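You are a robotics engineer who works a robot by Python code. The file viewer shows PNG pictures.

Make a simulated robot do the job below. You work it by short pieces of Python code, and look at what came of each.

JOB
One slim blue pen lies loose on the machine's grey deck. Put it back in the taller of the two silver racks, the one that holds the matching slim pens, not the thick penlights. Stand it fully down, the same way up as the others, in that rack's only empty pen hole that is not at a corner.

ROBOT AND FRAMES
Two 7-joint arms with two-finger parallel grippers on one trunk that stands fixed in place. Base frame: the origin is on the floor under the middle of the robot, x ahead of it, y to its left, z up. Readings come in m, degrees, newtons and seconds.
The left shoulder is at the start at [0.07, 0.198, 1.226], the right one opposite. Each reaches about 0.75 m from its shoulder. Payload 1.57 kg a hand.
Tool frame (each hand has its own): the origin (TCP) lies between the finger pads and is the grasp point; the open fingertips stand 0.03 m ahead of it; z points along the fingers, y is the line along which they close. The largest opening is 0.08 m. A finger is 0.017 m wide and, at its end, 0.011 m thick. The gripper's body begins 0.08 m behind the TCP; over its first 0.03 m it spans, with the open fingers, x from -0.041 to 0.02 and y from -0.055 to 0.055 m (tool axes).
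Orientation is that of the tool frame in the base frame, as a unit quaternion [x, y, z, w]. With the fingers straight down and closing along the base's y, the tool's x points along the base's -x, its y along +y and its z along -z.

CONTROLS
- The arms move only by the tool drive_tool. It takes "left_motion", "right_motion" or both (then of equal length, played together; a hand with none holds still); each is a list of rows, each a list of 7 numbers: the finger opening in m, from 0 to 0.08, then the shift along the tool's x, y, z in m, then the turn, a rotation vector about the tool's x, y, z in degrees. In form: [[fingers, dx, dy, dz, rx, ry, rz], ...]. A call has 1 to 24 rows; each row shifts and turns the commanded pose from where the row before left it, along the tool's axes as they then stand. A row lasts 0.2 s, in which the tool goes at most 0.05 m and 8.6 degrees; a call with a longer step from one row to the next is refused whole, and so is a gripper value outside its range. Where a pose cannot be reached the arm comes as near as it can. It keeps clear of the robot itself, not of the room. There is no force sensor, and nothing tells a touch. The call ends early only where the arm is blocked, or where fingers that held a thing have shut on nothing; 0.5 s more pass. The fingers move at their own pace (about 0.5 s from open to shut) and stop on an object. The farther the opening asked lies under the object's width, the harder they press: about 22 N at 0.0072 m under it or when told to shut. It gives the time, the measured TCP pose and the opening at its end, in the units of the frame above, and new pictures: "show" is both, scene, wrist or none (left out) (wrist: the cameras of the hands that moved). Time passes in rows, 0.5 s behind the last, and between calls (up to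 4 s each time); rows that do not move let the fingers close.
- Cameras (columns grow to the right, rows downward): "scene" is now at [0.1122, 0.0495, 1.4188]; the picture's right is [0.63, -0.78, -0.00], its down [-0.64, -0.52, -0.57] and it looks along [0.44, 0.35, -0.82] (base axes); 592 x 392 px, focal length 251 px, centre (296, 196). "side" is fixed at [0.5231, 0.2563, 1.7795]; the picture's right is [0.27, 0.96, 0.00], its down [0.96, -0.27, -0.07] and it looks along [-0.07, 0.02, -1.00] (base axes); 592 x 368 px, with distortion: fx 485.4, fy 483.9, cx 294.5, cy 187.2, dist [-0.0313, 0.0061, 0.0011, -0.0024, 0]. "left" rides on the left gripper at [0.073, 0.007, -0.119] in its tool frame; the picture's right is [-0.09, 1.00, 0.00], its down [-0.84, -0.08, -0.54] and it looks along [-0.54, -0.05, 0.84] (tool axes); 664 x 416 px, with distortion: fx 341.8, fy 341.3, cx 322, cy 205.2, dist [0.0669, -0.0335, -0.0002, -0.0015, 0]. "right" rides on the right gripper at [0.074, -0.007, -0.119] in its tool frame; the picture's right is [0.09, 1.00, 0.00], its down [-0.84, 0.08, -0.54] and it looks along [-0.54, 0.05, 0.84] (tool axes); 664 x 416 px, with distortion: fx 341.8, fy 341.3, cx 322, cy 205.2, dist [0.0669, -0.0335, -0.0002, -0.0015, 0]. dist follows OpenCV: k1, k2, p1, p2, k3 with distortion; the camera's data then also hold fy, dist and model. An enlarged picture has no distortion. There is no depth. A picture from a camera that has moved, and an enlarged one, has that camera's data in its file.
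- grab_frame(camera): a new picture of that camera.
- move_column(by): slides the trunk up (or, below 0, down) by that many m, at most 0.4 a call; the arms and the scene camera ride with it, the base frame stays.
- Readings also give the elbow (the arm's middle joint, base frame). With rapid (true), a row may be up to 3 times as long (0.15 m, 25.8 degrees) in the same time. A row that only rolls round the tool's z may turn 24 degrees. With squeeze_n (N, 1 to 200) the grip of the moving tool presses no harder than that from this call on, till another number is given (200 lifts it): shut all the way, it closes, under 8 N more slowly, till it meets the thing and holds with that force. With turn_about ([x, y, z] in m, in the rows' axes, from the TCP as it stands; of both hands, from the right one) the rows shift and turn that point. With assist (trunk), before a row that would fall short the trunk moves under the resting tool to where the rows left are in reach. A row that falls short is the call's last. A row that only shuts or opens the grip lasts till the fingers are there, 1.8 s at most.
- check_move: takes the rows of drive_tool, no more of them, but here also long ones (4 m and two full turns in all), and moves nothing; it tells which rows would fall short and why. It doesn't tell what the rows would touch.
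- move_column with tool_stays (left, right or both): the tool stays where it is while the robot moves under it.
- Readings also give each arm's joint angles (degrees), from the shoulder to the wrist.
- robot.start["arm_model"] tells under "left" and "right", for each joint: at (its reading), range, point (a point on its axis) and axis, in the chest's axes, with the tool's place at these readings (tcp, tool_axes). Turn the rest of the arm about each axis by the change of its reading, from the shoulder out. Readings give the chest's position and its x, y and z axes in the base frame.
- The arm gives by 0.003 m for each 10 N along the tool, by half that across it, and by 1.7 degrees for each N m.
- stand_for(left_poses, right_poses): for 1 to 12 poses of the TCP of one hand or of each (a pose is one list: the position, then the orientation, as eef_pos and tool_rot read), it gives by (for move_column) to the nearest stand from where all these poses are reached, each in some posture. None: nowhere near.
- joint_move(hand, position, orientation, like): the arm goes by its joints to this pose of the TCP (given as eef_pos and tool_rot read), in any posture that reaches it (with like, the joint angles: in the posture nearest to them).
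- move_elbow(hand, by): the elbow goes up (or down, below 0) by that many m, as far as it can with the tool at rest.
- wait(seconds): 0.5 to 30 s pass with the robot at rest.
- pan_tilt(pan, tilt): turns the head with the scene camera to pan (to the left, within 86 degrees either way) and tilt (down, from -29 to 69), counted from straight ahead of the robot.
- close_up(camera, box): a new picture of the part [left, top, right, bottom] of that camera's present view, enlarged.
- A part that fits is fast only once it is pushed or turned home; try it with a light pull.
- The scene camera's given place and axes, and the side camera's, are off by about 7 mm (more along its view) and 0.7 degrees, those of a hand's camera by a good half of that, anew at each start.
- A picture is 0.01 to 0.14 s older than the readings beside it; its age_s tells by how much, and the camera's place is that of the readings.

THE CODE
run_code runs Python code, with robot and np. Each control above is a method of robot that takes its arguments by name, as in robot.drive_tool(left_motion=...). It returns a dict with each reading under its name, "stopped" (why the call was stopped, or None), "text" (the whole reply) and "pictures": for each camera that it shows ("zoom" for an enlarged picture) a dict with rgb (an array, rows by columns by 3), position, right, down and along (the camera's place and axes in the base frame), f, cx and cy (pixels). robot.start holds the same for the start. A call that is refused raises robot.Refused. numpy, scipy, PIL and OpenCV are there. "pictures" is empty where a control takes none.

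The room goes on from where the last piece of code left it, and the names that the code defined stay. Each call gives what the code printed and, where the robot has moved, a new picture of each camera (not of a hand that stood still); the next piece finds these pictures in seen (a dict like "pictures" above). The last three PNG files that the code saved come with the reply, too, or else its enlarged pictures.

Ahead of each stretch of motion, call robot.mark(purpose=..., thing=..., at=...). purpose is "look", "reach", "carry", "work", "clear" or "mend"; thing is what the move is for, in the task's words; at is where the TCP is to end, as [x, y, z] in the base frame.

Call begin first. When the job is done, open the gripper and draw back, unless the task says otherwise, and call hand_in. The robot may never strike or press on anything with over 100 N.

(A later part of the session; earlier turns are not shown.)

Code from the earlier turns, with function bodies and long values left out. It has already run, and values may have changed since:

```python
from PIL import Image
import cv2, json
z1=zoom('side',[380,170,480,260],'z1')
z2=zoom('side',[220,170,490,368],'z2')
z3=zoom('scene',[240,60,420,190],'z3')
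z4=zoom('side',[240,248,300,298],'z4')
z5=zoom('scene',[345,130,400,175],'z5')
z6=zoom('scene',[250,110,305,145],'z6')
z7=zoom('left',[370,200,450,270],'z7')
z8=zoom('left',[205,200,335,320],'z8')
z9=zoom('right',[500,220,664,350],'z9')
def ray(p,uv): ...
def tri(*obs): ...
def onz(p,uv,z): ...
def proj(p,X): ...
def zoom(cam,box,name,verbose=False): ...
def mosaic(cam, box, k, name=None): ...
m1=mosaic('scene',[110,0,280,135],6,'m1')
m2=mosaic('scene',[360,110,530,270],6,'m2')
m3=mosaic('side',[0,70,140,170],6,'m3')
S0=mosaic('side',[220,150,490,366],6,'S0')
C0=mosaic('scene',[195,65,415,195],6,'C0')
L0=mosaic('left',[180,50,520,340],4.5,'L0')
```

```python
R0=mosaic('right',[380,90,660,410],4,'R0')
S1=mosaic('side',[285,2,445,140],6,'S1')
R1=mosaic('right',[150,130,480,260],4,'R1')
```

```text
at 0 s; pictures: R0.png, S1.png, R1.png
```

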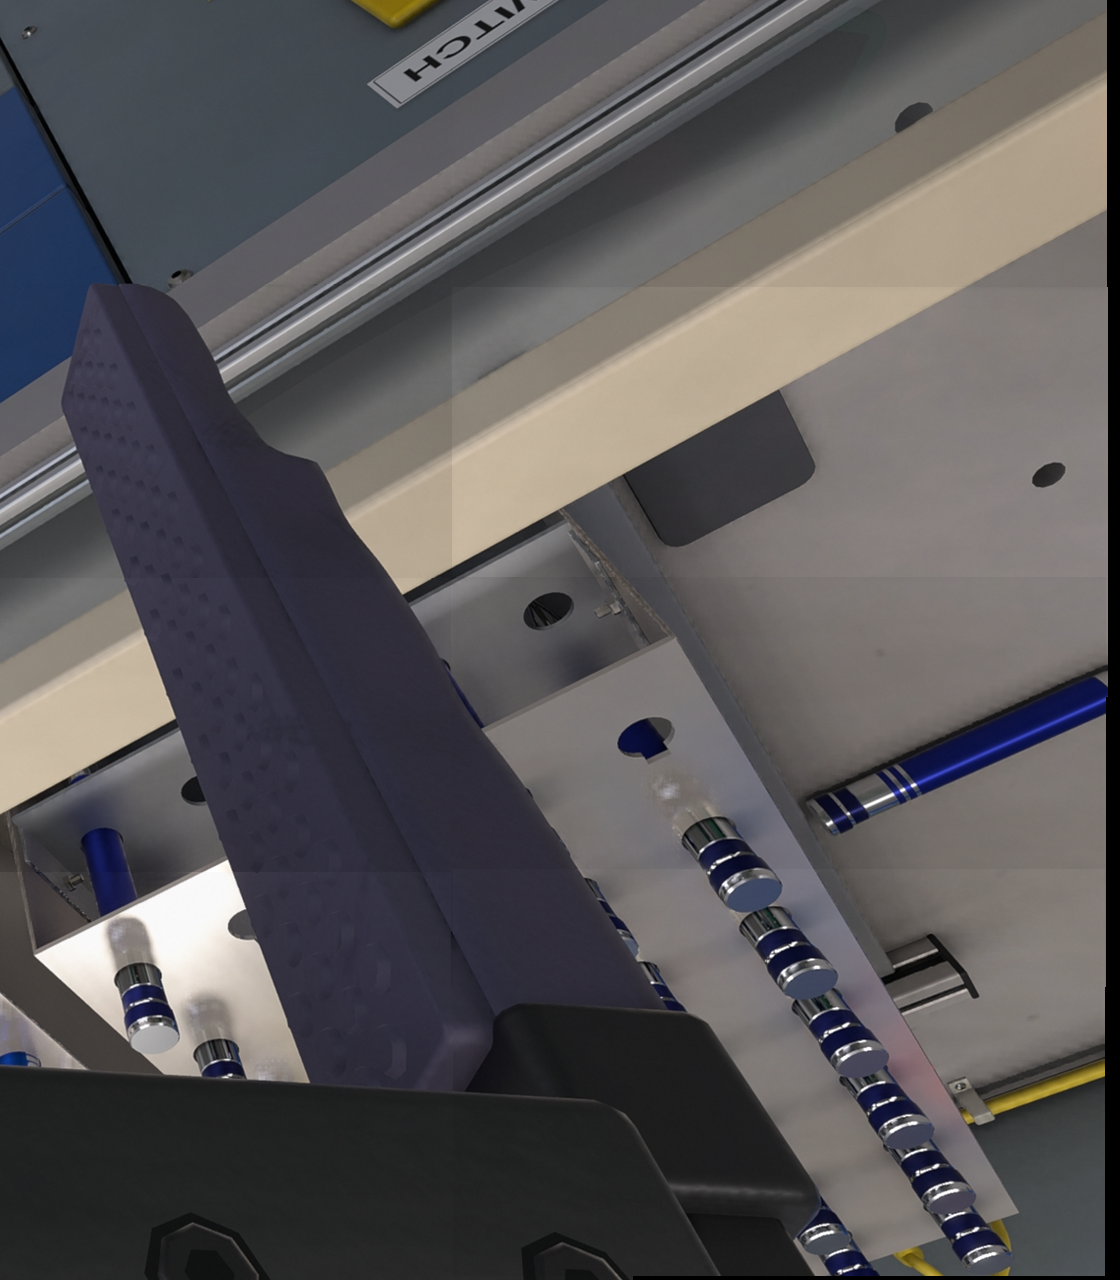

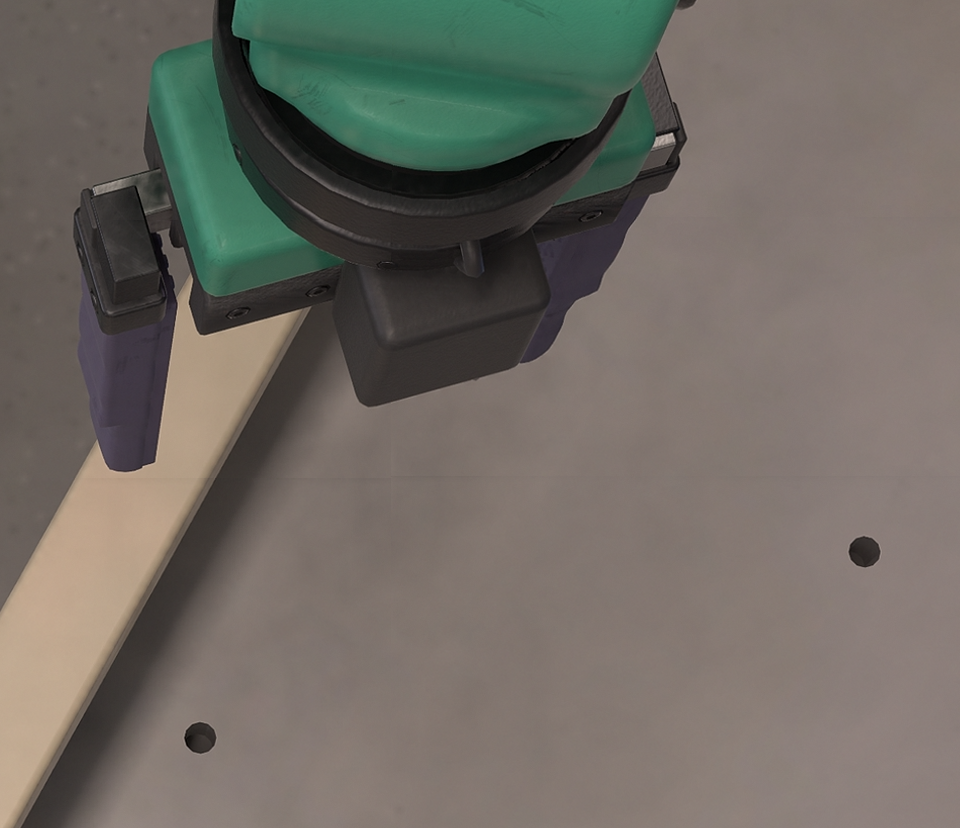

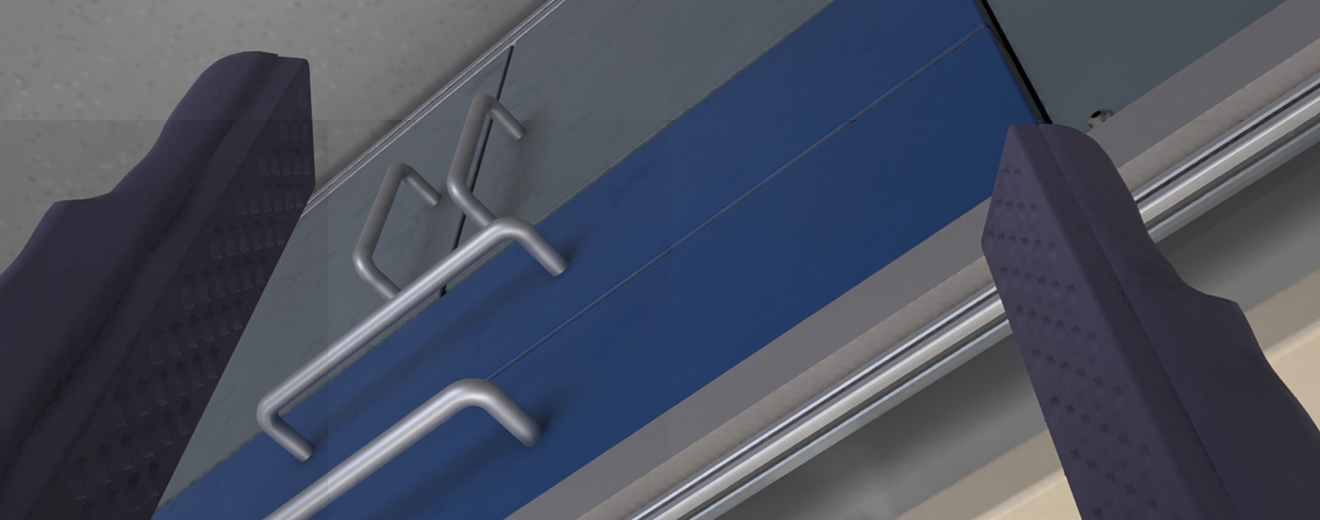

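```python
from scipy.spatial.transform import Rotation as Rot
from scipy.optimize import least_squares
st=robot.start
def pose(r,h): return np.array(r[h+'_eef_pos']),Rot.from_quat(r[h+'_tool_rot']).as_matrix()
LP=dict(st['pictures']['left'],cam='left');RP=dict(st['pictures']['right'],cam='right')
OBS=[]
def add(p,d,sig=1.2,ctx=None):
    for k,uv in d.items(): OBS.append((p,k,np.array(uv,float),sig,ctx))
def caps(rows): return {('cap',i,j):uv for i,r in rows.items() for j,uv in enumerate(r) if uv}
add(S0,caps({0:[None,(415,459.5),(343,589),None,(197,853)],1:[(644.5,418),(574,547),(502,678),(429,810),(356,943)],2:[(803,506.5),(733,636),(661,767),(589,899),(516,1034)],3:[(963,595),(892,726),(821,857),(750,991),(678,1125)],4:[(1124,683),(1053,814),(986,951),(911,1082),(839,1217)],5:[(1284,773),(1214,905),(1144,1038),(1073,1173)],6:[(1449,865),(1377,996),(1307,1129),(1236,1266)]}),1.8)
add(S0,{('hole',0,0):(485,333),('hole',0,3):(273.5,714),'NL':(426,223),'NR':(75,851),'FL':(1530,835),'d1':(1024,88),'rs1':(443,212),'rs2':(1372,728),'tip':(1359,199),'spot':(1051,341)})
add(C0,caps({0:[None,(854,470),(950,462),None,(1142,446)],1:[(738,397),(830,389),(923,382),(1015,374),(1107,367)],2:[(720,321),(809,314),(898,307),(986,300),(1074,293)],3:[(704,251),(790,245),(875,239),(960,232),(1045,226)],4:[(689,187),(771,181),(854,175),(936,169),(1017,163)]}),1.8)
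add(C0,{('hole',0,0):(752.5,516),('hole',0,3):(1035.5,492),('low',0,0):(744,604),('low',0,3):(1007,581),'NL':(719,573),'NR':(1194,532),'FL':(621,88),'d1':(399,539),'d2':(86.5,565),'rs2':(603,271),'w1':(700,593),'w2':(659,374),'w3':(626,197),'tip':(358,390),'spot':(468,465)})
add(L0,{('cap',0,1):(250,953),('cap',1,0):(486,956),('cap',1,1):(400,1036),('cap',2,0):(627,1040),('cap',1,2):(320,1113),('cap',2,1):(538,1117),('cap',3,0):(757,1120),('cap',1,3):(245,1184),('cap',2,2):(456,1187),('cap',3,1):(667,1190),('cap',4,0):(878,1193),('cap',1,4):(177,1250),('cap',2,3):(380,1252)},2)
add(L0,{('hole',0,0):(346.5,813),'NL':(293,709),'d1':(992,474),'d2':(1428,59),'d3':(598,133),'rs1':(379,499),'rs2':(1092,1009),'w1':(412,676),'w2':(782,924),'w3':(1082,1127),'spot':(938,692)})
add(R0,{('cap',1,0):(757,893),('cap',2,0):(812,982),('cap',3,0):(863,1061),('cap',4,0):(910,1135),('cap',0,4):(154,1037)},2)
add(R0,{('hole',0,0):(646,737),('low',0,0):(548.5,611),'NL':(677,639),'NR':(35,956),'FL':(1018,1213),'d1':(1048.5,474.5),'spot':(880,653)})
add(S1,{'d2':(864,551.5),'d3':(200,738)})
cl=pose(st,'left')+(0.0801,);cr=pose(st,'right')+(0.08,)
add(L0,{('ft',1,1):(1018,444),('ft',-1,1):(1012,580),('ft',1,-1):(277,502),('ft',-1,-1):(306,630)},3,cl)
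add(R1,{('ft',1,1):(1010,124),('ft',-1,1):(982,245),('ft',1,-1):(307,59),('ft',-1,-1):(314,192)},3,cr)
add(S1,{('sc',-1,-2):(237,314),('sc',-1,-1):(318,291),('sc',-1,2):(590,216),('ft',-1,-1):(155,462)},2.5,cl)
add(m1,{('ft',1,1):(616,620),('ft',-1,1):(656,597),('sc',1,2):(455,212),('sc',1,1):(496,230),('sc',1,-1):(601,279),('sc',1,-2):(647,300)},2.5,cl)
add(m2,{('sc',1,2):(313,433),('sc',1,1):(397,477),('ft',1,1):(122,686),('ft',1,-1):(450,890)},3,cr)
add(m3,{('sc',-1,2):(506,361),('sc',-1,1):(430,383),('sc',-1,-2):(168,454)},2.5,cr)
add(LP,{('sc',1,-2):(134,382),('sc',1,-1):(215,377),('sc',1,1):(419,367),('sc',1,2):(507,364)},2,cl)
add(RP,{('sc',1,-2):(74,397),('sc',1,-1):(185,400)},2,cr)
CAMS=['scene','side','left','right']
PAR={c:np.zeros(6) for c in CAMS}
PAR['rack']=np.array([0.498,0.280,0.965,np.radians(45.5),0.05,0.04,0.022,0.054])
PAR['ft']=np.array([0.007,0.0,0.03]);PAR['sc']=np.array([0.02,0.018,0.033,-0.07])
for k,v in {'NL':(.467,.277,.96),'NR':(.6,.13,.96),'FL':(.7,.52,.96),'d1':(.47,.45,.855),'d2':(.36,.55,.855),'d3':(.36,.33,.855),'rs1':(.46,.28,.87),'rs2':(.68,.5,.87),'w1':(.48,.29,.92),'w2':(.58,.4,.92),'w3':(.68,.5,.92),'tip':(.53,.55,.86),'spot':(.55,.45,.855)}.items(): PAR[k]=np.array(v,float)
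def fix(p,P=None):
    e=(P or PAR)[p['cam']]
    R=np.stack([p['right'],p['down'],p['along']],1)
    U,_,Vt=np.linalg.svd(R);R=U@Vt
    q=dict(p);R2=R@Rot.from_rotvec(e[3:]).as_matrix()
    q['position']=np.array(p['position'])+R@e[:3];q['right'],q['down'],q['along']=R2.T
    return q
def point(k,P,ctx=None):
    if isinstance(k,str): return P[k]
    if k[0] in('cap','hole','low'):
        x,y,z,a,dn,dt,hc,hl=P['rack']
        n=np.array([np.cos(a),np.sin(a),0]);t=np.array([-np.sin(a),np.cos(a),0])
        return np.array([x,y,z+{'cap':hc,'hole':0,'low':-hl}[k[0]]])+n*dn*k[1]-t*dt*k[2]
    o,R,g=ctx
    if k[0]=='ft': f=P['ft'];return o+R@np.array([k[1]*f[0],k[2]*(g/2+f[1]),f[2]])
    if k[0]=='sc': f=P['sc'];return o+R@np.array([k[1]*f[0],np.sign(k[2])*f[abs(k[2])],f[3]])
def pj(q,X):
    if 'dist' in q: return proj(q,X)[0]
    d=X-q['position'];z=d@q['along']
    return np.array([q['cx']+q['f']*(d@q['right'])/z,q['cy']+q['f']*(d@q['down'])/z])
def solve(verbose=True):
    global PAR,SIG
    keys=list(PAR);sz=[len(PAR[k]) for k in keys];ix=np.cumsum([0]+sz)
    un=lambda x:{k:x[ix[i]:ix[i+1]] for i,k in enumerate(keys)}
    def res(x):
        P=un(x);cache={};r=[]
        for p,k,uv,s,ctx in OBS:
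            if id(p) not in cache: cache[id(p)]=fix(p,P)
            r.append((pj(cache[id(p)],point(k,P,ctx))-uv)/s)
        for c in CAMS:
            s=1 if c in('scene','side') else 0.55
            r.append(P[c]/(s*np.array([.004,.004,.007,.008,.008,.008])))
        r.append([(P['ft'][2]-0.03)/0.001,P['ft'][1]/0.001])
        r.append([(P[k][2]-P['d1'][2])/0.0003 for k in('d2','d3','spot')])
        r.append([(P[k][2]-P['rack'][2])/0.0003 for k in('NL','NR','FL')])
        return np.concatenate(r)
    s=least_squares(res,np.concatenate([PAR[k] for k in keys]),x_scale=0.001,loss='soft_l1',f_scale=2)
    PAR=un(s.x);SIG=un(np.sqrt(np.diag(np.linalg.inv(s.jac.T@s.jac))))
    r=s.fun[:2*len(OBS)].reshape(-1,2)
    print('rms',np.sqrt((r**2).mean()))
    for o,e in zip(OBS,r):
        if np.linalg.norm(e)>2.5: print('  out',o[0]['cam'],o[1],e*o[3])
    if verbose:
        for k in keys: print(k,PAR[k],'+-',SIG[k])
solve()
```

```text
rms 2.6218816751370473
  out scene spot [53.4598  0.4175]
scene [-0.0001  0.001   0.0023 -0.0075 -0.0064  0.0024] +- [0.0006 0.0008 0.001  0.0012 0.0012 0.0009]
side [ 0.0005 -0.001   0.0107  0.0061  0.0078  0.0017] +- [0.0009 0.0012 0.0012 0.0018 0.0014 0.0009]
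left [-0.0011 -0.0029 -0.0088 -0.0003 -0.0003 -0.0083] +- [0.0002 0.0006 0.001  0.0015 0.0013 0.0011]
right [ 0.001  -0.0007  0.0032  0.01    0.0072 -0.0055] +- [0.0003 0.0006 0.001  0.0016 0.0012 0.0011]
rack [0.4939 0.2824 0.9615 0.7864 0.0488 0.0399 0.0212 0.0551] +- [0.0005 0.0003 0.0011 0.0011 0.0001 0.0001 0.0003 0.0004]
ft [0.0083 0.0007 0.0296] +- [0.0001 0.0002 0.0009]
sc [ 0.0194  0.0185  0.0337 -0.089 ] +- [0.0003 0.0002 0.0002 0.0011]
NL [0.46   0.275  0.9616] +- [0.0005 0.0003 0.0011]
NR [0.5995 0.1356 0.9615] +- [0.0007 0.0004 0.0012]
FL [0.7049 0.5202 0.9615] +- [0.0009 0.0007 0.0012]
d1 [0.4621 0.4724 0.8496] +- [0.0007 0.0007 0.0014]
d2 [0.3503 0.5837 0.8496] +- [0.0006 0.0009 0.0014]
d3 [0.3507 0.3607 0.8496] +- [0.0006 0.0005 0.0014]
rs1 [0.4505 0.2833 0.8594] +- [0.0007 0.0005 0.0016]
rs2 [0.6831 0.5163 0.8604] +- [0.001  0.0008 0.0016]
w1 [0.4798 0.2964 0.9168] +- [0.0008 0.0004 0.0015]
w2 [0.5824 0.3984 0.9155] +- [0.0013 0.0006 0.0017]
w3 [0.6843 0.5    0.9157] +- [0.0021 0.0011 0.002 ]
tip [0.5252 0.5625 0.8554] +- [0.0009 0.001  0.0018]
spot [0.5414 0.4574 0.8496] +- [0.0008 0.0007 0.0014]
at 0 s; pictures: none, as the robot has not moved
```

```python
OBS=[o for o in OBS if not(o[1]=='spot' and o[0]['cam']=='scene')]
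solve(False)
a=PAR['rack'][3];n=np.array([np.cos(a),np.sin(a),0]);t=np.array([-np.sin(a),np.cos(a),0]);ez=np.array([0,0,1.]);B=np.stack([n,t,ez])
print(PAR['rack'])
for k in ['NL','NR','FL','rs1','rs2','tip','d1',('hole',0,3),('cap',3,0),('cap',4,0),('cap',5,0)]: print(k,B@point(k,PAR))
fS,fC,fL,fR=[fix(p) for p in(S0,C0,L0,R0)]
X,e=tri((fS,(1166,568)),(fC,(594,368)),(fL,(970,882)),(fR,(821,819)));print('pen top',X,B@X,e)
X,e=tri((fS,(1210,483)),(fC,(543,373)),(fL,(1031,833)),(fR,(900,784)));print('pen mid ring',X,B@X,e)
# bar edges: intersect rays in the n-z plane
def nz(*obs):
    A=np.zeros((2,2));b=np.zeros(2)
    for p,uv in obs:
        o,d=ray(p,uv);o=(B@o)[[0,2]];d=(B@d)[[0,2]];d/=np.linalg.norm(d);M=np.eye(2)-np.outer(d,d);A+=M;b+=M@o
    return np.linalg.solve(A,b)
print('bar far top',nz((fS,(256,218)),(fC,(750,682)),(fR,(780,390))))
print('bar near top',nz((fS,(114,218)),(fC,(750,730)),(fR,(730,355))))
print('rail',B@onz(fS,(1140,570),0.859),B@onz(fL,(1168,1036),0.859),B@onz(fC,(601,368),0.859))
za=mosaic('side',[400,205,445,252],20,'za')
zb=mosaic('left',[385,215,430,255],20,'zb')
zc=mosaic('side',[245,240,295,300],16,'zc')
```

```text
rms 0.408362715348949
[0.4939 0.2824 0.9615 0.7865 0.0488 0.0399 0.0212 0.0551]
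NL [ 0.5196 -0.1314  0.9616]
NR [ 0.5195 -0.3286  0.9615]
FL [ 0.8661 -0.1315  0.9615]
rs1 [ 0.5187 -0.1188  0.8594]
rs2 [ 0.8479 -0.1189  0.8604]
tip [0.7691 0.0255 0.8555]
d1 [0.6607 0.0065 0.8496]
('hole', 0, 3) [ 0.5488 -0.2697  0.9615]
('cap', 3, 0) [ 0.6951 -0.1501  0.9827]
('cap', 4, 0) [ 0.7439 -0.1501  0.9827]
('cap', 5, 0) [ 0.7927 -0.1501  0.9827]
pen top [0.6184 0.4695 0.8578] [ 0.7691 -0.1061  0.8578] [0.0004 0.0006 0.0007 0.0003]
pen mid ring [0.5974 0.4899 0.8578] [ 0.7687 -0.0768  0.8578] [0.0006 0.0007 0.0006 0.0005]
bar far top [0.4761 0.9452]
bar near top [0.4429 0.9611]
rail [ 0.7624 -0.1109  0.859 ] [ 0.8823 -0.1097  0.859 ] [ 0.7669 -0.1092  0.859 ]
at 0 s; pictures: za.png, zb.png, zc.png
```

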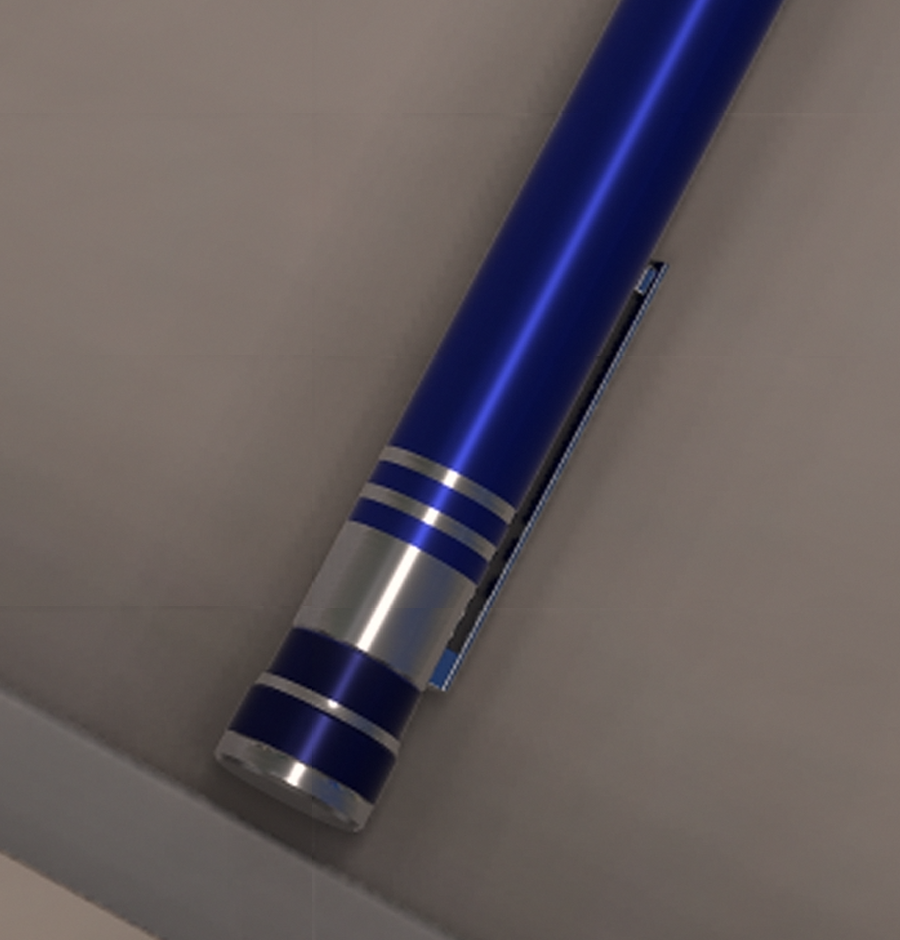

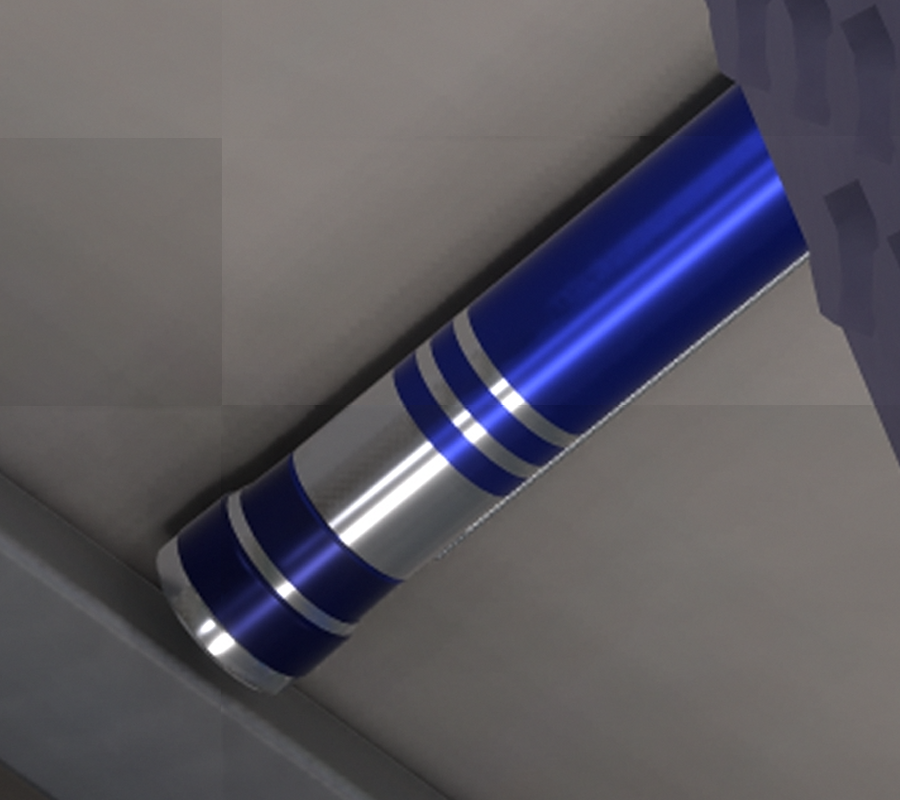

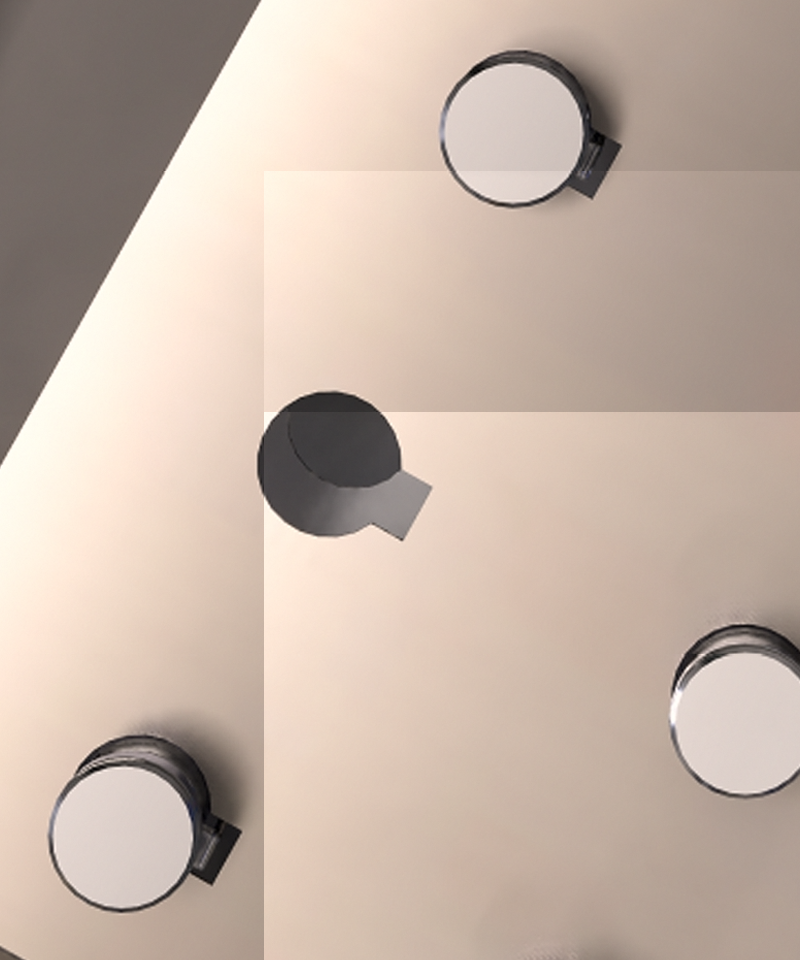

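```python
print('bar far top',nz((fS,(243,218)),(fC,(750,681))),nz((fS,(243,218)),(fR,(780,390))),nz((fC,(750,681)),(fL,(565,0))))
print('bar near top',nz((fS,(114,218)),(fC,(750,730))),nz((fS,(114,218)),(fR,(730,292))),nz((fL,(377,0)),(fR,(730,292))))
print('bar near bot',nz((fS,(114,218)),(fR,(730,238))))
fa,fb,fc=fix(za),fix(zb),fix(zc)
def off(p,uv,c=np.array([0.7689,0.8575])):
    o,d=ray(p,uv);o=(B@o)[[0,2]];d=(B@d)[[0,2]];d/=np.linalg.norm(d)
    nn=np.array([-d[1],d[0]]);return round((o-c)@nn*1000,2),round(np.degrees(np.arctan2(d[0],-d[1])),1)
for nm,uv in dict(capL=(216,752),capR=(368,822),barL=(385,447),barR=(517,512),barL2=(618,0),barR2=(783,0),clip1=(446,691),clip2=(668,264)).items(): print(nm,off(fa,uv),B@onz(fa,uv,0.8565))
for nm,uv in dict(capL=(160,548),capR=(293,683),barL=(467,308),barR=(581,436),clip=(585,441),clip1=(440,560)).items(): print(nm,off(fb,uv))
for nm,uv in dict(hl=(257,464),hr=(401,464),ht=(329,391),hb=(329,537),n1=(432,487),n2=(403,541)).items(): print(nm,B@onz(fc,uv,0.9615))
for nm,uv in dict(cl=(439,134),cr=(588,134),c1=(606,139),c2=(585,179)).items(): print(nm,B@onz(fc,uv,0.9817 if nm in('cl','cr') else 0.967))
AM=st['arm_model']
def fk(q,h='left',cp=None,full=False):
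    m=AM[h];R=np.eye(3);p=np.zeros(3);pts=[];ax=[]
    for i in range(7):
        a_=np.array(m['axis'][i]);a_/=np.linalg.norm(a_);c=np.array(m['point'][i])
        pts.append(R@c+p);ax.append(R@a_)
        Ri=Rot.from_rotvec(a_*np.radians(q[i]-m['at'][i])).as_matrix()
        p=R@(c-Ri@c)+p;R=R@Ri
    C=np.array(st['chest axes']).T;cp=np.array(st['chest position']) if cp is None else cp
    T=C@R@np.array(m['tool_axes']).T;P=cp+C@(R@np.array(m['tcp'])+p)
    if full: return P,T,np.array([cp+C@x for x in pts]),np.array([C@x for x in ax])
    return P,T
print(fk(st['left_joint angles']))
for e in (2,8,14,20,26,32,40):
    q=list(st['left_joint angles']);q[3]=e;_,_,pts,_=fk(q,full=True);print(e,np.linalg.norm(pts[5]-pts[1]))
```

```text
bar far top [0.4733 0.9483] [0.4734 0.949 ] [0.4694 0.9534]
bar near top [0.4428 0.958 ] [0.4413 0.9471] [0.4403 0.9483]
bar near bot [0.4394 0.9326]
capL (np.float64(-6.74), np.float64(13.1)) [ 0.7622 -0.106   0.8565]
capR (np.float64(8.32), np.float64(14.0)) [ 0.7777 -0.1048  0.8565]
barL (np.float64(-6.23), np.float64(13.1)) [ 0.7627 -0.0731  0.8565]
barR (np.float64(7.07), np.float64(13.9)) [ 0.7764 -0.0725  0.8565]
barL2 (np.float64(-6.66), np.float64(13.1)) [ 0.7623 -0.0254  0.8565]
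barR2 (np.float64(6.57), np.float64(13.9)) [ 0.7759 -0.0178  0.8565]
clip1 (np.float64(8.99), np.float64(14.0)) [ 0.7784 -0.0905  0.8565]
clip2 (np.float64(8.59), np.float64(14.0)) [ 0.778  -0.045   0.8565]
capL (np.float64(-6.76), np.float64(35.6))
capR (np.float64(8.15), np.float64(37.2))
barL (np.float64(-6.12), np.float64(35.7))
barR (np.float64(7.09), np.float64(37.1))
clip (np.float64(7.58), np.float64(37.2))
clip1 (np.float64(7.79), np.float64(37.2))
hl [ 0.5423 -0.2734  0.9615]
hr [ 0.5553 -0.2663  0.9615]
ht [ 0.5452 -0.2634  0.9615]
hb [ 0.5525 -0.2763  0.9615]
n1 [ 0.5592 -0.2667  0.9615]
n2 [ 0.5593 -0.273   0.9615]
cl [ 0.5424 -0.2338  0.9817]
cr [ 0.5555 -0.2265  0.9817]
c1 [ 0.5575 -0.2267  0.967 ]
c2 [ 0.5576 -0.2313  0.967 ]
(array([0.3313, 0.3761, 1.1654]), array([[-1.    , -0.0011,  0.0008],
       [-0.0011,  1.    , -0.002 ],
       [-0.0008, -0.002 , -1.    ]]))
2 0.5397589358753817
8 0.5437854106860989
14 0.5463361461775454
20 0.5474039443143269
26 0.5469857923067082
32 0.5450828683362124
40 0.5402458694786775
at 0 s; pictures: none, as the robot has not moved
```

```python
def boxpts(lo,hi): return np.array([[x,y,z] for x in(lo[0],hi[0]) for y in(lo[1],hi[1]) for z in(lo[2],hi[2])])
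EDG=[(0,1),(0,2),(0,4),(1,3),(1,5),(2,3),(2,6),(3,7),(4,5),(4,6),(5,7),(6,7)]
def camT(h):
    o,R=pose(st,h);p=st['pictures'][h]
    return R.T@(p['position']-o),R.T@np.stack([p['right'],p['down'],p['along']],1)
def line(img,q,X,col,closed=False):
    uv=proj(q,np.array(X));cv2.polylines(img,[np.round((uv-0.5)*16).astype(np.int32)],closed,col,1,cv2.LINE_AA,4)
def circ(c,u,v,r,N=48):
    a_=np.linspace(0,2*np.pi,N,endpoint=False)[:,None];return np.array(c)+r*(np.cos(a_)*u+np.sin(a_)*v)
def drawhand(p,h,r,name,cb=((-.017,-.017,-.026),(.017,.017,-.002))):
    q=fix(p);img=p['rgb'].copy();o,R=pose(r,h);co,cR=camT(h)
    for P,col in[(co+boxpts(*cb)@cR.T,(255,255,0)),(boxpts((-.02,-.045,-.13),(.02,.045,-.082)),(255,0,0)),(boxpts((-.041,-.018,-.14),(-.02,.018,-.095)),(255,0,255))]:
        for e in EDG: line(img,q,o+P[list(e)]@R.T,col)
    for z in(-.135,-.16): line(img,q,circ(o+R[:,2]*z,R[:,0],R[:,1],0.04),(0,255,255),True)
    _,_,pts,ax=fk(r[h+'_joint angles'],h,np.array(r['chest position']),True)
    w=o-R[:,2]*0.21
    for s in(-.04,0,.04): line(img,q,circ(w+ax[5]*s,R[:,2],np.cross(ax[5],R[:,2]),0.04),(255,128,0),True)
    Image.fromarray(img).save(name+'.png')
m4=mosaic('scene',[380,2,590,270],4,None)
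m5=mosaic('side',[2,2,140,170],6,None)
drawhand(m1,'left',st,'o1');drawhand(m4,'right',st,'o2');drawhand(m5,'right',st,'o3')
```

```text
at 0 s; pictures: o1.png, o2.png, o3.png
```

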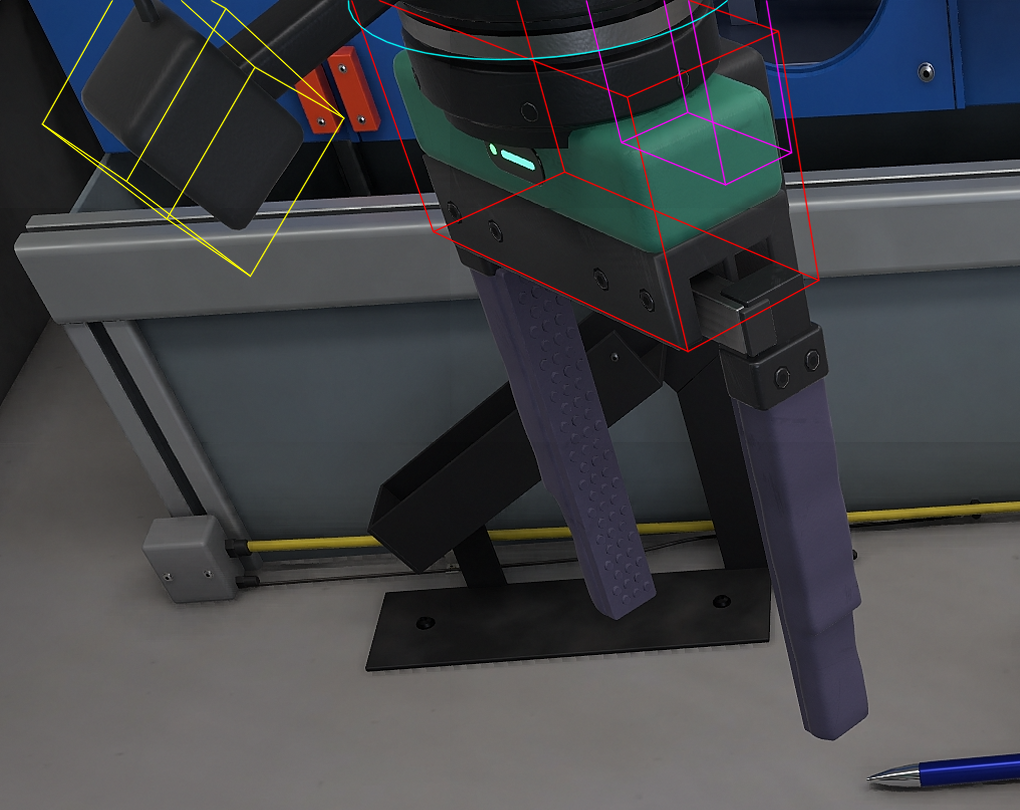

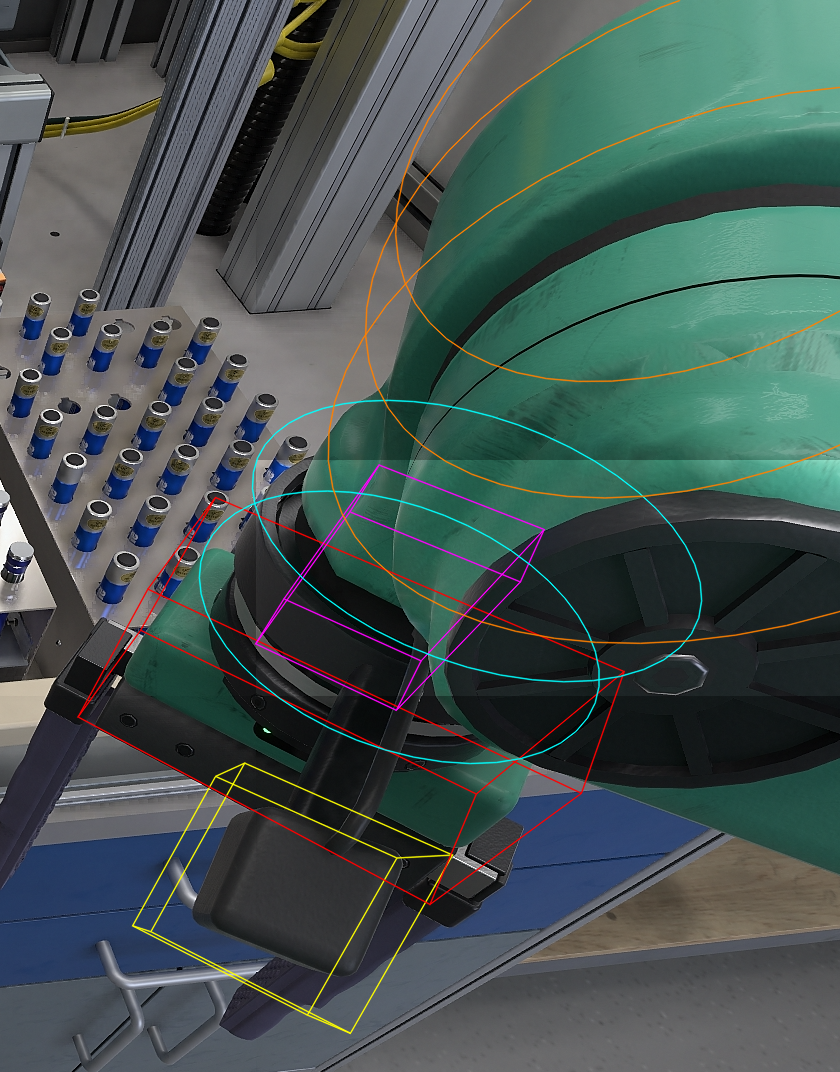

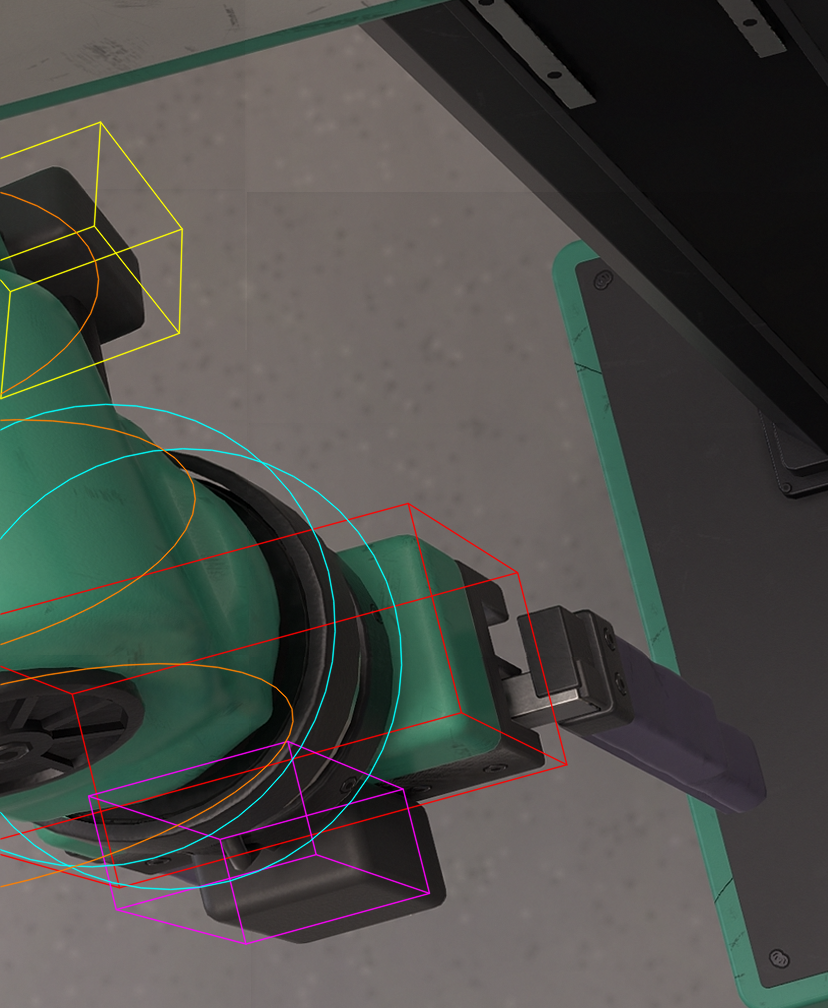

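```python
def boxcloud(lo,hi,d=0.004):
    g=[np.linspace(lo[i],hi[i],max(2,int((hi[i]-lo[i])/d)+2)) for i in range(3)]
    P=np.stack(np.meshgrid(*g,indexing='ij'),-1).reshape(-1,3)
    return P[(np.isclose(P,lo)|np.isclose(P,hi)).any(1)]
co,cR=camT('left');ex,ey=np.eye(3)[:2]
HP={'cam':co+boxcloud((-.014,-.014,-.026),(.014,.014,0))@cR.T,'body':boxcloud((-.02,-.045,-.13),(.02,.045,-.08)),'bulge':boxcloud((-.041,-.019,-.135),(-.02,.019,-.08)),
    'flange':np.concatenate([circ((0,0,z),ex,ey,0.038) for z in np.arange(-.122,-.18,-.005)]),
    'wrist':np.concatenate([circ((0,0,-.21+0.05*np.sin(u)),ex,ey,0.046*np.cos(u)**0.5) for u in np.linspace(-1.5,1.5,21)])}
def fingers(g):
    out=[]
    for z in np.linspace(0.03,-0.08,45):
        w=np.interp(z,[-.08,0,.03],[.0135,.0105,.0085]);th=np.interp(z,[-.08,0.004,0.008,.03],[.016,.016,.012,.011])
        for s in(1,-1):
            for x in np.linspace(-w,w,5):
                for y in np.linspace(0,th,4): out.append((x,s*(g/2+y),z))
    return np.array(out)
def sdbox(P,lo,hi):
    c=(np.array(lo)+hi)/2;h=(np.array(hi)-lo)/2;q=np.abs(P-c)-h
    return np.linalg.norm(np.maximum(q,0),axis=1)+np.minimum(q.max(1),0)
CAPS=np.array([(B@point(('cap',i,j),PAR))[:2] for i in range(7) for j in range(5) if (i,j) not in[(0,0),(0,3),(6,4)]])
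def env(Pw):
    P=Pw@B.T
    dr=np.linalg.norm(P[:,None,:2]-CAPS[None],axis=2).min(1)-0.0075;dz=P[:,2]-0.983
    return {'pens':np.hypot(np.maximum(dr,0),np.maximum(dz,0))+np.minimum(np.maximum(dr,dz),0),'rack':sdbox(P,(.5195,-.3286,.85),(.866,-.1315,.9615)),'rack2':sdbox(P,(.51,-.58,.85),(.87,-.36,.985)),
     'bar':sdbox(P,(.439,-1,.93),(.474,1,.949)),'rail':sdbox(P,(.50,-.131,.85),(.885,-.1095,.860)),'deck':P[:,2]-0.8496}
def clear(o,R,g,extra=None):
    out=[]
    for k,P in dict(HP,fing=fingers(g),**(extra or {})).items():
        for e,d in env(o+P@R.T).items(): out.append((round(float(d.min())*1000,1),k,e))
    return sorted(out)
PTOP=B.T@np.array([0.7694,-0.1061,0.8571])
def pickpose(al,be,s,e=0.003):
    al,be=np.radians([al,be]);d=np.sin(al)*n-np.cos(al)*ez
    z=np.cos(be)*d+np.sin(be)*t;x=-np.cos(be)*t+np.sin(be)*d
    R=np.stack([x,np.cross(z,x),z],1);return PTOP+t*s-z*(0.03-e),R
th=np.radians(15);cdir=np.cos(th)*n-np.sin(th)*ez
Rp0=np.stack([cdir,np.cross(t,cdir),t],1)      # pen frame: x clip, z to the tip
Rp1=np.stack([n,np.cross(-ez,n),-ez],1)
HOLE=point(('hole',0,3),PAR);FIN=point(('cap',0,3),PAR)
def inspose(o,R,h):
    D=Rp1@Rp0.T;return FIN+ez*h+D@(o-PTOP),D@R
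for be in(0,4,8,12):
  for s in(0.008,0.012):
    o,R=pickpose(18,be,s);w=o-R[:,2]*0.21
    print(be,s,'reach',round(np.linalg.norm(w[:2]-[0.07,0.198]),4),clear(o,R,0.014)[:4])
    for h in(0.01,0.015,0.02,0.025): print('     h',h,clear(*inspose(o,R,h),0.02)[:3])
quat=lambda R:Rot.from_matrix(R).as_quat().tolist()
for al in(16,17,18,19,20,22,24):
    o,R=pickpose(al,0,0.009)
    print(al,robot.stand_for(left_poses=[o.tolist()+quat(R)])['text'])
```

```text
0 0.008 reach 0.5405 [(-0.9, 'fing', 'deck'), (2.1, 'fing', 'rail'), (5.4, 'cam', 'pens'), (13.4, 'body', 'rack')]
     h 0.01 [(-6.0, 'fing', 'pens'), (-5.3, 'bulge', 'bar'), (-4.7, 'wrist', 'bar')]
     h 0.015 [(-4.1, 'fing', 'pens'), (-1.5, 'wrist', 'bar'), (-0.3, 'bulge', 'bar')]
     h 0.02 [(0.7, 'fing', 'pens'), (2.7, 'wrist', 'bar'), (4.7, 'bulge', 'bar')]
     h 0.025 [(5.7, 'fing', 'pens'), (7.4, 'wrist', 'bar'), (9.7, 'bulge', 'bar')]
0 0.012 reach 0.5391 [(-0.9, 'fing', 'deck'), (6.1, 'fing', 'rail'), (7.7, 'cam', 'pens'), (17.4, 'body', 'rack')]
     h 0.01 [(-9.3, 'bulge', 'bar'), (-7.2, 'wrist', 'bar'), (-6.3, 'flange', 'bar')]
     h 0.015 [(-6.0, 'fing', 'pens'), (-4.3, 'bulge', 'bar'), (-3.7, 'wrist', 'bar')]
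     h 0.02 [(-3.2, 'fing', 'pens'), (-0.5, 'wrist', 'bar'), (0.7, 'bulge', 'bar')]
     h 0.025 [(1.7, 'fing', 'pens'), (3.6, 'wrist', 'bar'), (5.7, 'bulge', 'bar')]
4 0.008 reach 0.5466 [(-1.5, 'fing', 'deck'), (1.4, 'fing', 'rail'), (2.8, 'cam', 'pens'), (4.6, 'body', 'rack')]
     h 0.01 [(-6.2, 'fing', 'pens'), (2.3, 'bulge', 'bar'), (8.2, 'flange', 'bar')]
     h 0.015 [(-1.8, 'fing', 'pens'), (7.3, 'bulge', 'bar'), (13.2, 'flange', 'bar')]
     h 0.02 [(3.1, 'fing', 'pens'), (12.3, 'bulge', 'bar'), (14.5, 'bulge', 'rack')]
     h 0.025 [(8.1, 'fing', 'pens'), (15.3, 'bulge', 'rack'), (17.3, 'bulge', 'bar')]
4 0.012 reach 0.5451 [(-1.5, 'fing', 'deck'), (2.6, 'cam', 'pens'), (5.4, 'fing', 'rail'), (8.6, 'body', 'rack')]
     h 0.01 [(-6.2, 'fing', 'pens'), (-1.5, 'bulge', 'bar'), (4.2, 'flange', 'bar')]
     h 0.015 [(-5.7, 'fing', 'pens'), (3.3, 'bulge', 'bar'), (9.2, 'flange', 'bar')]
     h 0.02 [(-0.9, 'fing', 'pens'), (8.3, 'bulge', 'bar'), (14.1, 'wrist', 'bar')]
     h 0.025 [(4.1, 'fing', 'pens'), (13.3, 'bulge', 'bar'), (14.5, 'bulge', 'rack')]
8 0.008 reach 0.5535 [(-3.4, 'body', 'rack'), (-2.0, 'fing', 'deck'), (0.8, 'fing', 'rail'), (2.2, 'flange', 'pens')]
     h 0.01 [(-4.6, 'fing', 'pens'), (10.0, 'bulge', 'bar'), (14.4, 'fing', 'rack')]
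     h 0.015 [(0.1, 'fing', 'pens'), (15.0, 'bulge', 'bar'), (15.8, 'bulge', 'rack')]
     h 0.02 [(4.9, 'fing', 'pens'), (17.3, 'bulge', 'rack'), (20.0, 'bulge', 'bar')]
     h 0.025 [(9.9, 'fing', 'pens'), (20.0, 'bulge', 'rack'), (25.0, 'bulge', 'bar')]
8 0.012 reach 0.5519 [(-2.0, 'fing', 'deck'), (0.0, 'body', 'rack'), (1.5, 'cam', 'pens'), (3.3, 'flange', 'pens')]
     h 0.01 [(-6.4, 'fing', 'pens'), (6.0, 'bulge', 'bar'), (10.4, 'fing', 'rack')]
     h 0.015 [(-3.7, 'fing', 'pens'), (11.0, 'bulge', 'bar'), (15.4, 'fing', 'rack')]
     h 0.02 [(0.9, 'fing', 'pens'), (16.0, 'bulge', 'bar'), (16.0, 'bulge', 'rack')]
     h 0.025 [(5.9, 'fing', 'pens'), (17.8, 'bulge', 'rack'), (21.0, 'bulge', 'bar')]
12 0.008 reach 0.561 [(-10.8, 'body', 'rack'), (-4.8, 'body', 'pens'), (-2.5, 'fing', 'deck'), (-2.1, 'fing', 'rack')]
     h 0.01 [(-2.5, 'fing', 'pens'), (14.3, 'fing', 'rack'), (17.3, 'bulge', 'rack')]
     h 0.015 [(1.7, 'fing', 'pens'), (19.3, 'fing', 'rack'), (19.4, 'bulge', 'rack')]
     h 0.02 [(6.7, 'fing', 'pens'), (22.5, 'bulge', 'rack'), (24.3, 'fing', 'rack')]
     h 0.025 [(11.6, 'fing', 'pens'), (26.2, 'bulge', 'rack'), (29.3, 'fing', 'rack')]
12 0.012 reach 0.5593 [(-7.6, 'body', 'rack'), (-2.5, 'fing', 'deck'), (-1.3, 'body', 'pens'), (-1.2, 'flange', 'pens')]
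     h 0.01 [(-6.1, 'fing', 'pens'), (10.3, 'fing', 'rack'), (13.8, 'bulge', 'bar')]
     h 0.015 [(-2.0, 'fing', 'pens'), (15.3, 'fing', 'rack'), (17.6, 'bulge', 'rack')]
     h 0.02 [(2.7, 'fing', 'pens'), (20.0, 'bulge', 'rack'), (20.3, 'fing', 'rack')]
     h 0.025 [(7.7, 'fing', 'pens'), (23.2, 'bulge', 'rack'), (25.3, 'fing', 'rack')]
16 by: None
17 by: None
18 by: None
19 by: None
20 by: None
22 by: None
24 by: -0.1
at 0 s; pictures: scene, side
```

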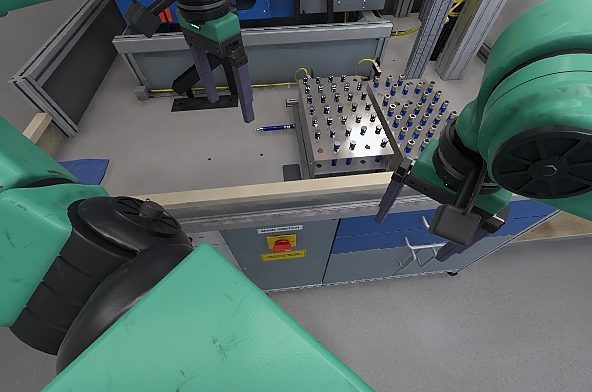

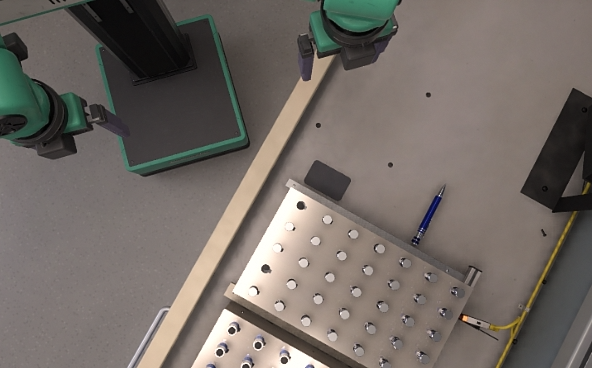

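```python
def rows_for(o,R,poses):
    rows=[]
    for p,Q,g in poses:
        rows.append([float(g)]+(R.T@(p-o)).tolist()+np.degrees(Rot.from_matrix(R.T@Q).as_rotvec()).tolist());o,R=p,Q
    return rows
oL,RL=pose(st,'left')
for al,be,s in[(17,0,.009),(18,0,.009),(20,0,.009),(22,0,.009),(10,-15,.075),(12,-15,.075),(14,-15,.075),(16,-15,.075)]:
    o,R=pickpose(al,be,s);w=o-R[:,2]*0.21
    r=robot.check_move(left_motion=rows_for(oL,RL,[(o+ez*(1.226-w[2]),R,0.03)]))
    print(al,be,s,round(np.linalg.norm(w[:2]-[0.07,0.198]),4),r['text'],robot.stand_for(left_poses=[o.tolist()+quat(R)])['text'])
```

```text
17 0 0.009 0.5438 every row is in reach by: None
18 0 0.009 0.5401 every row is in reach by: None
20 0 0.009 0.5328 every row is in reach by: None
22 0 0.009 0.5256 every row is in reach by: None
10 -15 0.075 0.5434 every row is in reach by: None
12 -15 0.075 0.5356 every row is in reach by: None
14 -15 0.075 0.5278 every row is in reach by: None
16 -15 0.075 0.5202 every row is in reach by: None
at 0 s; pictures: scene, side
```

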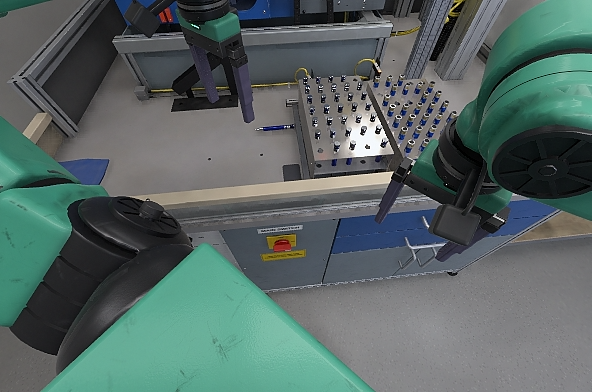

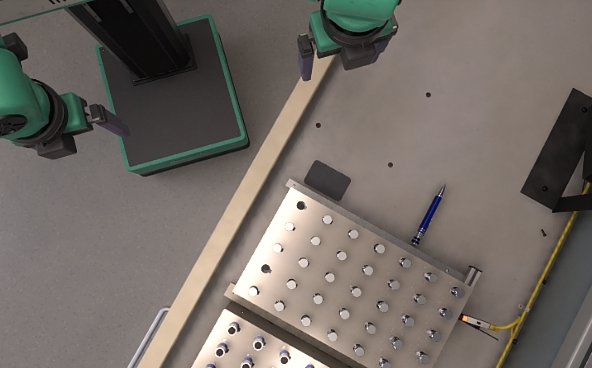

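```python
def ease(N,acc=0.22):
    u=(np.arange(N)+0.5)/N;v=np.minimum(1,np.minimum(u,1-u)/acc);return np.cumsum(v)/v.sum()
def bez(P,u):
    P=[np.array(p) for p in P]
    while len(P)>1: P=[a_*(1-u)+b_*u for a_,b_ in zip(P,P[1:])]
    return P[0]
def path(ctrl,R0_,R1_,g0,g1,N,acc=0.22):
    rv=Rot.from_matrix(R0_.T@R1_).as_rotvec()
    return [(bez(ctrl,u),R0_@Rot.from_rotvec(rv*u).as_matrix(),g0+(g1-g0)*u) for u in ease(N,acc)]
def stats(rows):
    r=np.array(rows);return len(r),np.linalg.norm(r[:,1:4],axis=1).max(),np.linalg.norm(r[:,4:],axis=1).max()
oG,RG=pickpose(17.5,0,0.010,0.003)
DROP=0.125
oP=oG+ez*DROP-RG[:,2]*0.012+ez*0.012
P1=path([oL,(oL+oP)/2+ez*0.02,oP],RL,RG,0.08,0.028,22)
print(stats(rows_for(oL,RL,P1)),oG,oP,min(clear(*p)[0] for p in P1),clear(oP-ez*DROP,RG,0.028)[:3])
pen_t=np.concatenate([circ(PTOP+t*s,n,ez,np.interp(s,[0,.104,.1316],[.0075,.0066,0]),8) for s in np.linspace(0,.1316,30)]);pen_t=(pen_t-oG)@RG
oI,RI=inspose(oG,RG,0.143);oE,_=inspose(oG,RG,0.024)
o1=oG+ez*DROP
P2=path([o1,o1+np.array([-0.06,-0.04,0.11]),oI+np.array([-0.03,0.08,0.02]),oI],RG,RI,0.014,0.014,18)
print(stats(rows_for(o1,RG,P2)),oI,RI,[clear(*p,{'pen':pen_t})[0] for p in P2])
print(robot.check_move(left_motion=rows_for(oL,RL,P1[3::3]+[(o1,RG,0.014)]+P2[1::2]+[(oE,RI,0.014),(oE-RI[:,2]*0.05+ez*0.05,RI,0.03)]))['text'])
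for al in(12,14,15,16):
    o,R=pickpose(al,0,0.01);w=o-R[:,2]*0.21
    print(al,np.linalg.norm(w[:2]-[0.07,0.198]),robot.check_move(left_motion=rows_for(oL,RL,[(o+ez*(1.226-w[2]),R,0.03)]))['text'])
```

```text
(22, np.float64(0.019022337590476564), np.float64(7.900961724784085)) [0.6058 0.471  0.8829] [0.6032 0.4684 1.0313] (39.9, 'fing', 'pens') [(11.3, 'fing', 'rail'), (17.2, 'body', 'rack'), (20.6, 'fing', 'deck')]
(18, np.float64(0.024957309339278515), np.float64(6.479599884718347)) [0.5521 0.2038 1.1157] [[ 0.     -0.2154  0.9765]
 [ 0.     -0.9765 -0.2154]
 [ 1.      0.     -0.    ]] [(30.1, 'pen', 'rack'), (35.4, 'pen', 'rack'), (39.3, 'pen', 'pens'), (47.7, 'pen', 'pens'), (59.2, 'fing', 'pens'), (70.1, 'fing', 'pens'), (77.0, 'pen', 'pens'), (74.5, 'pen', 'pens'), (63.1, 'pen', 'pens'), (52.4, 'pen', 'pens'), (31.3, 'pen', 'pens'), (19.0, 'pen', 'pens'), (23.6, 'pen', 'pens'), (22.7, 'pen', 'pens'), (13.2, 'pen', 'pens'), (21.1, 'pen', 'pens'), (30.7, 'pen', 'pens'), (32.6, 'pen', 'rack')]
left hand would fall short: row 7, 8, 18 (row 7: joint 1, 2 at its end (1 is at the shoulder); short by 0.006 m and 2.0 degrees; another posture of the arm reaches the last pose; with assist the robot looks for a place from which the rows are in reach)
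12 0.5623199054602939 left hand would fall short: row 1 (row 1: the arm is stretched; short by 0.015 m and 6.0 degrees; no clear posture reaches the last pose from here; it does with the tool turned by [21.0, -21.0, 0.0] degrees about the base axes; with assist the robot looks for a place from which the rows are in reach)
14 0.5547216909773246 left hand would fall short: row 1 (row 1: the arm is stretched; short by 0.006 m and 2.0 degrees; no clear posture reaches the last pose from here; it does with the tool turned by [11.0, -11.0, 0.0] degrees about the base axes; with assist the robot looks for a place from which the rows are in reach)
15 0.550951585989847 left hand would fall short: row 1 (row 1: the arm is stretched; short by 0.004 m and 1.0 degrees; another posture of the arm reaches the last pose; with assist the robot looks for a place from which the rows are in reach)
16 0.5472023803851259 every row is in reach
at 0 s; pictures: scene, side
```

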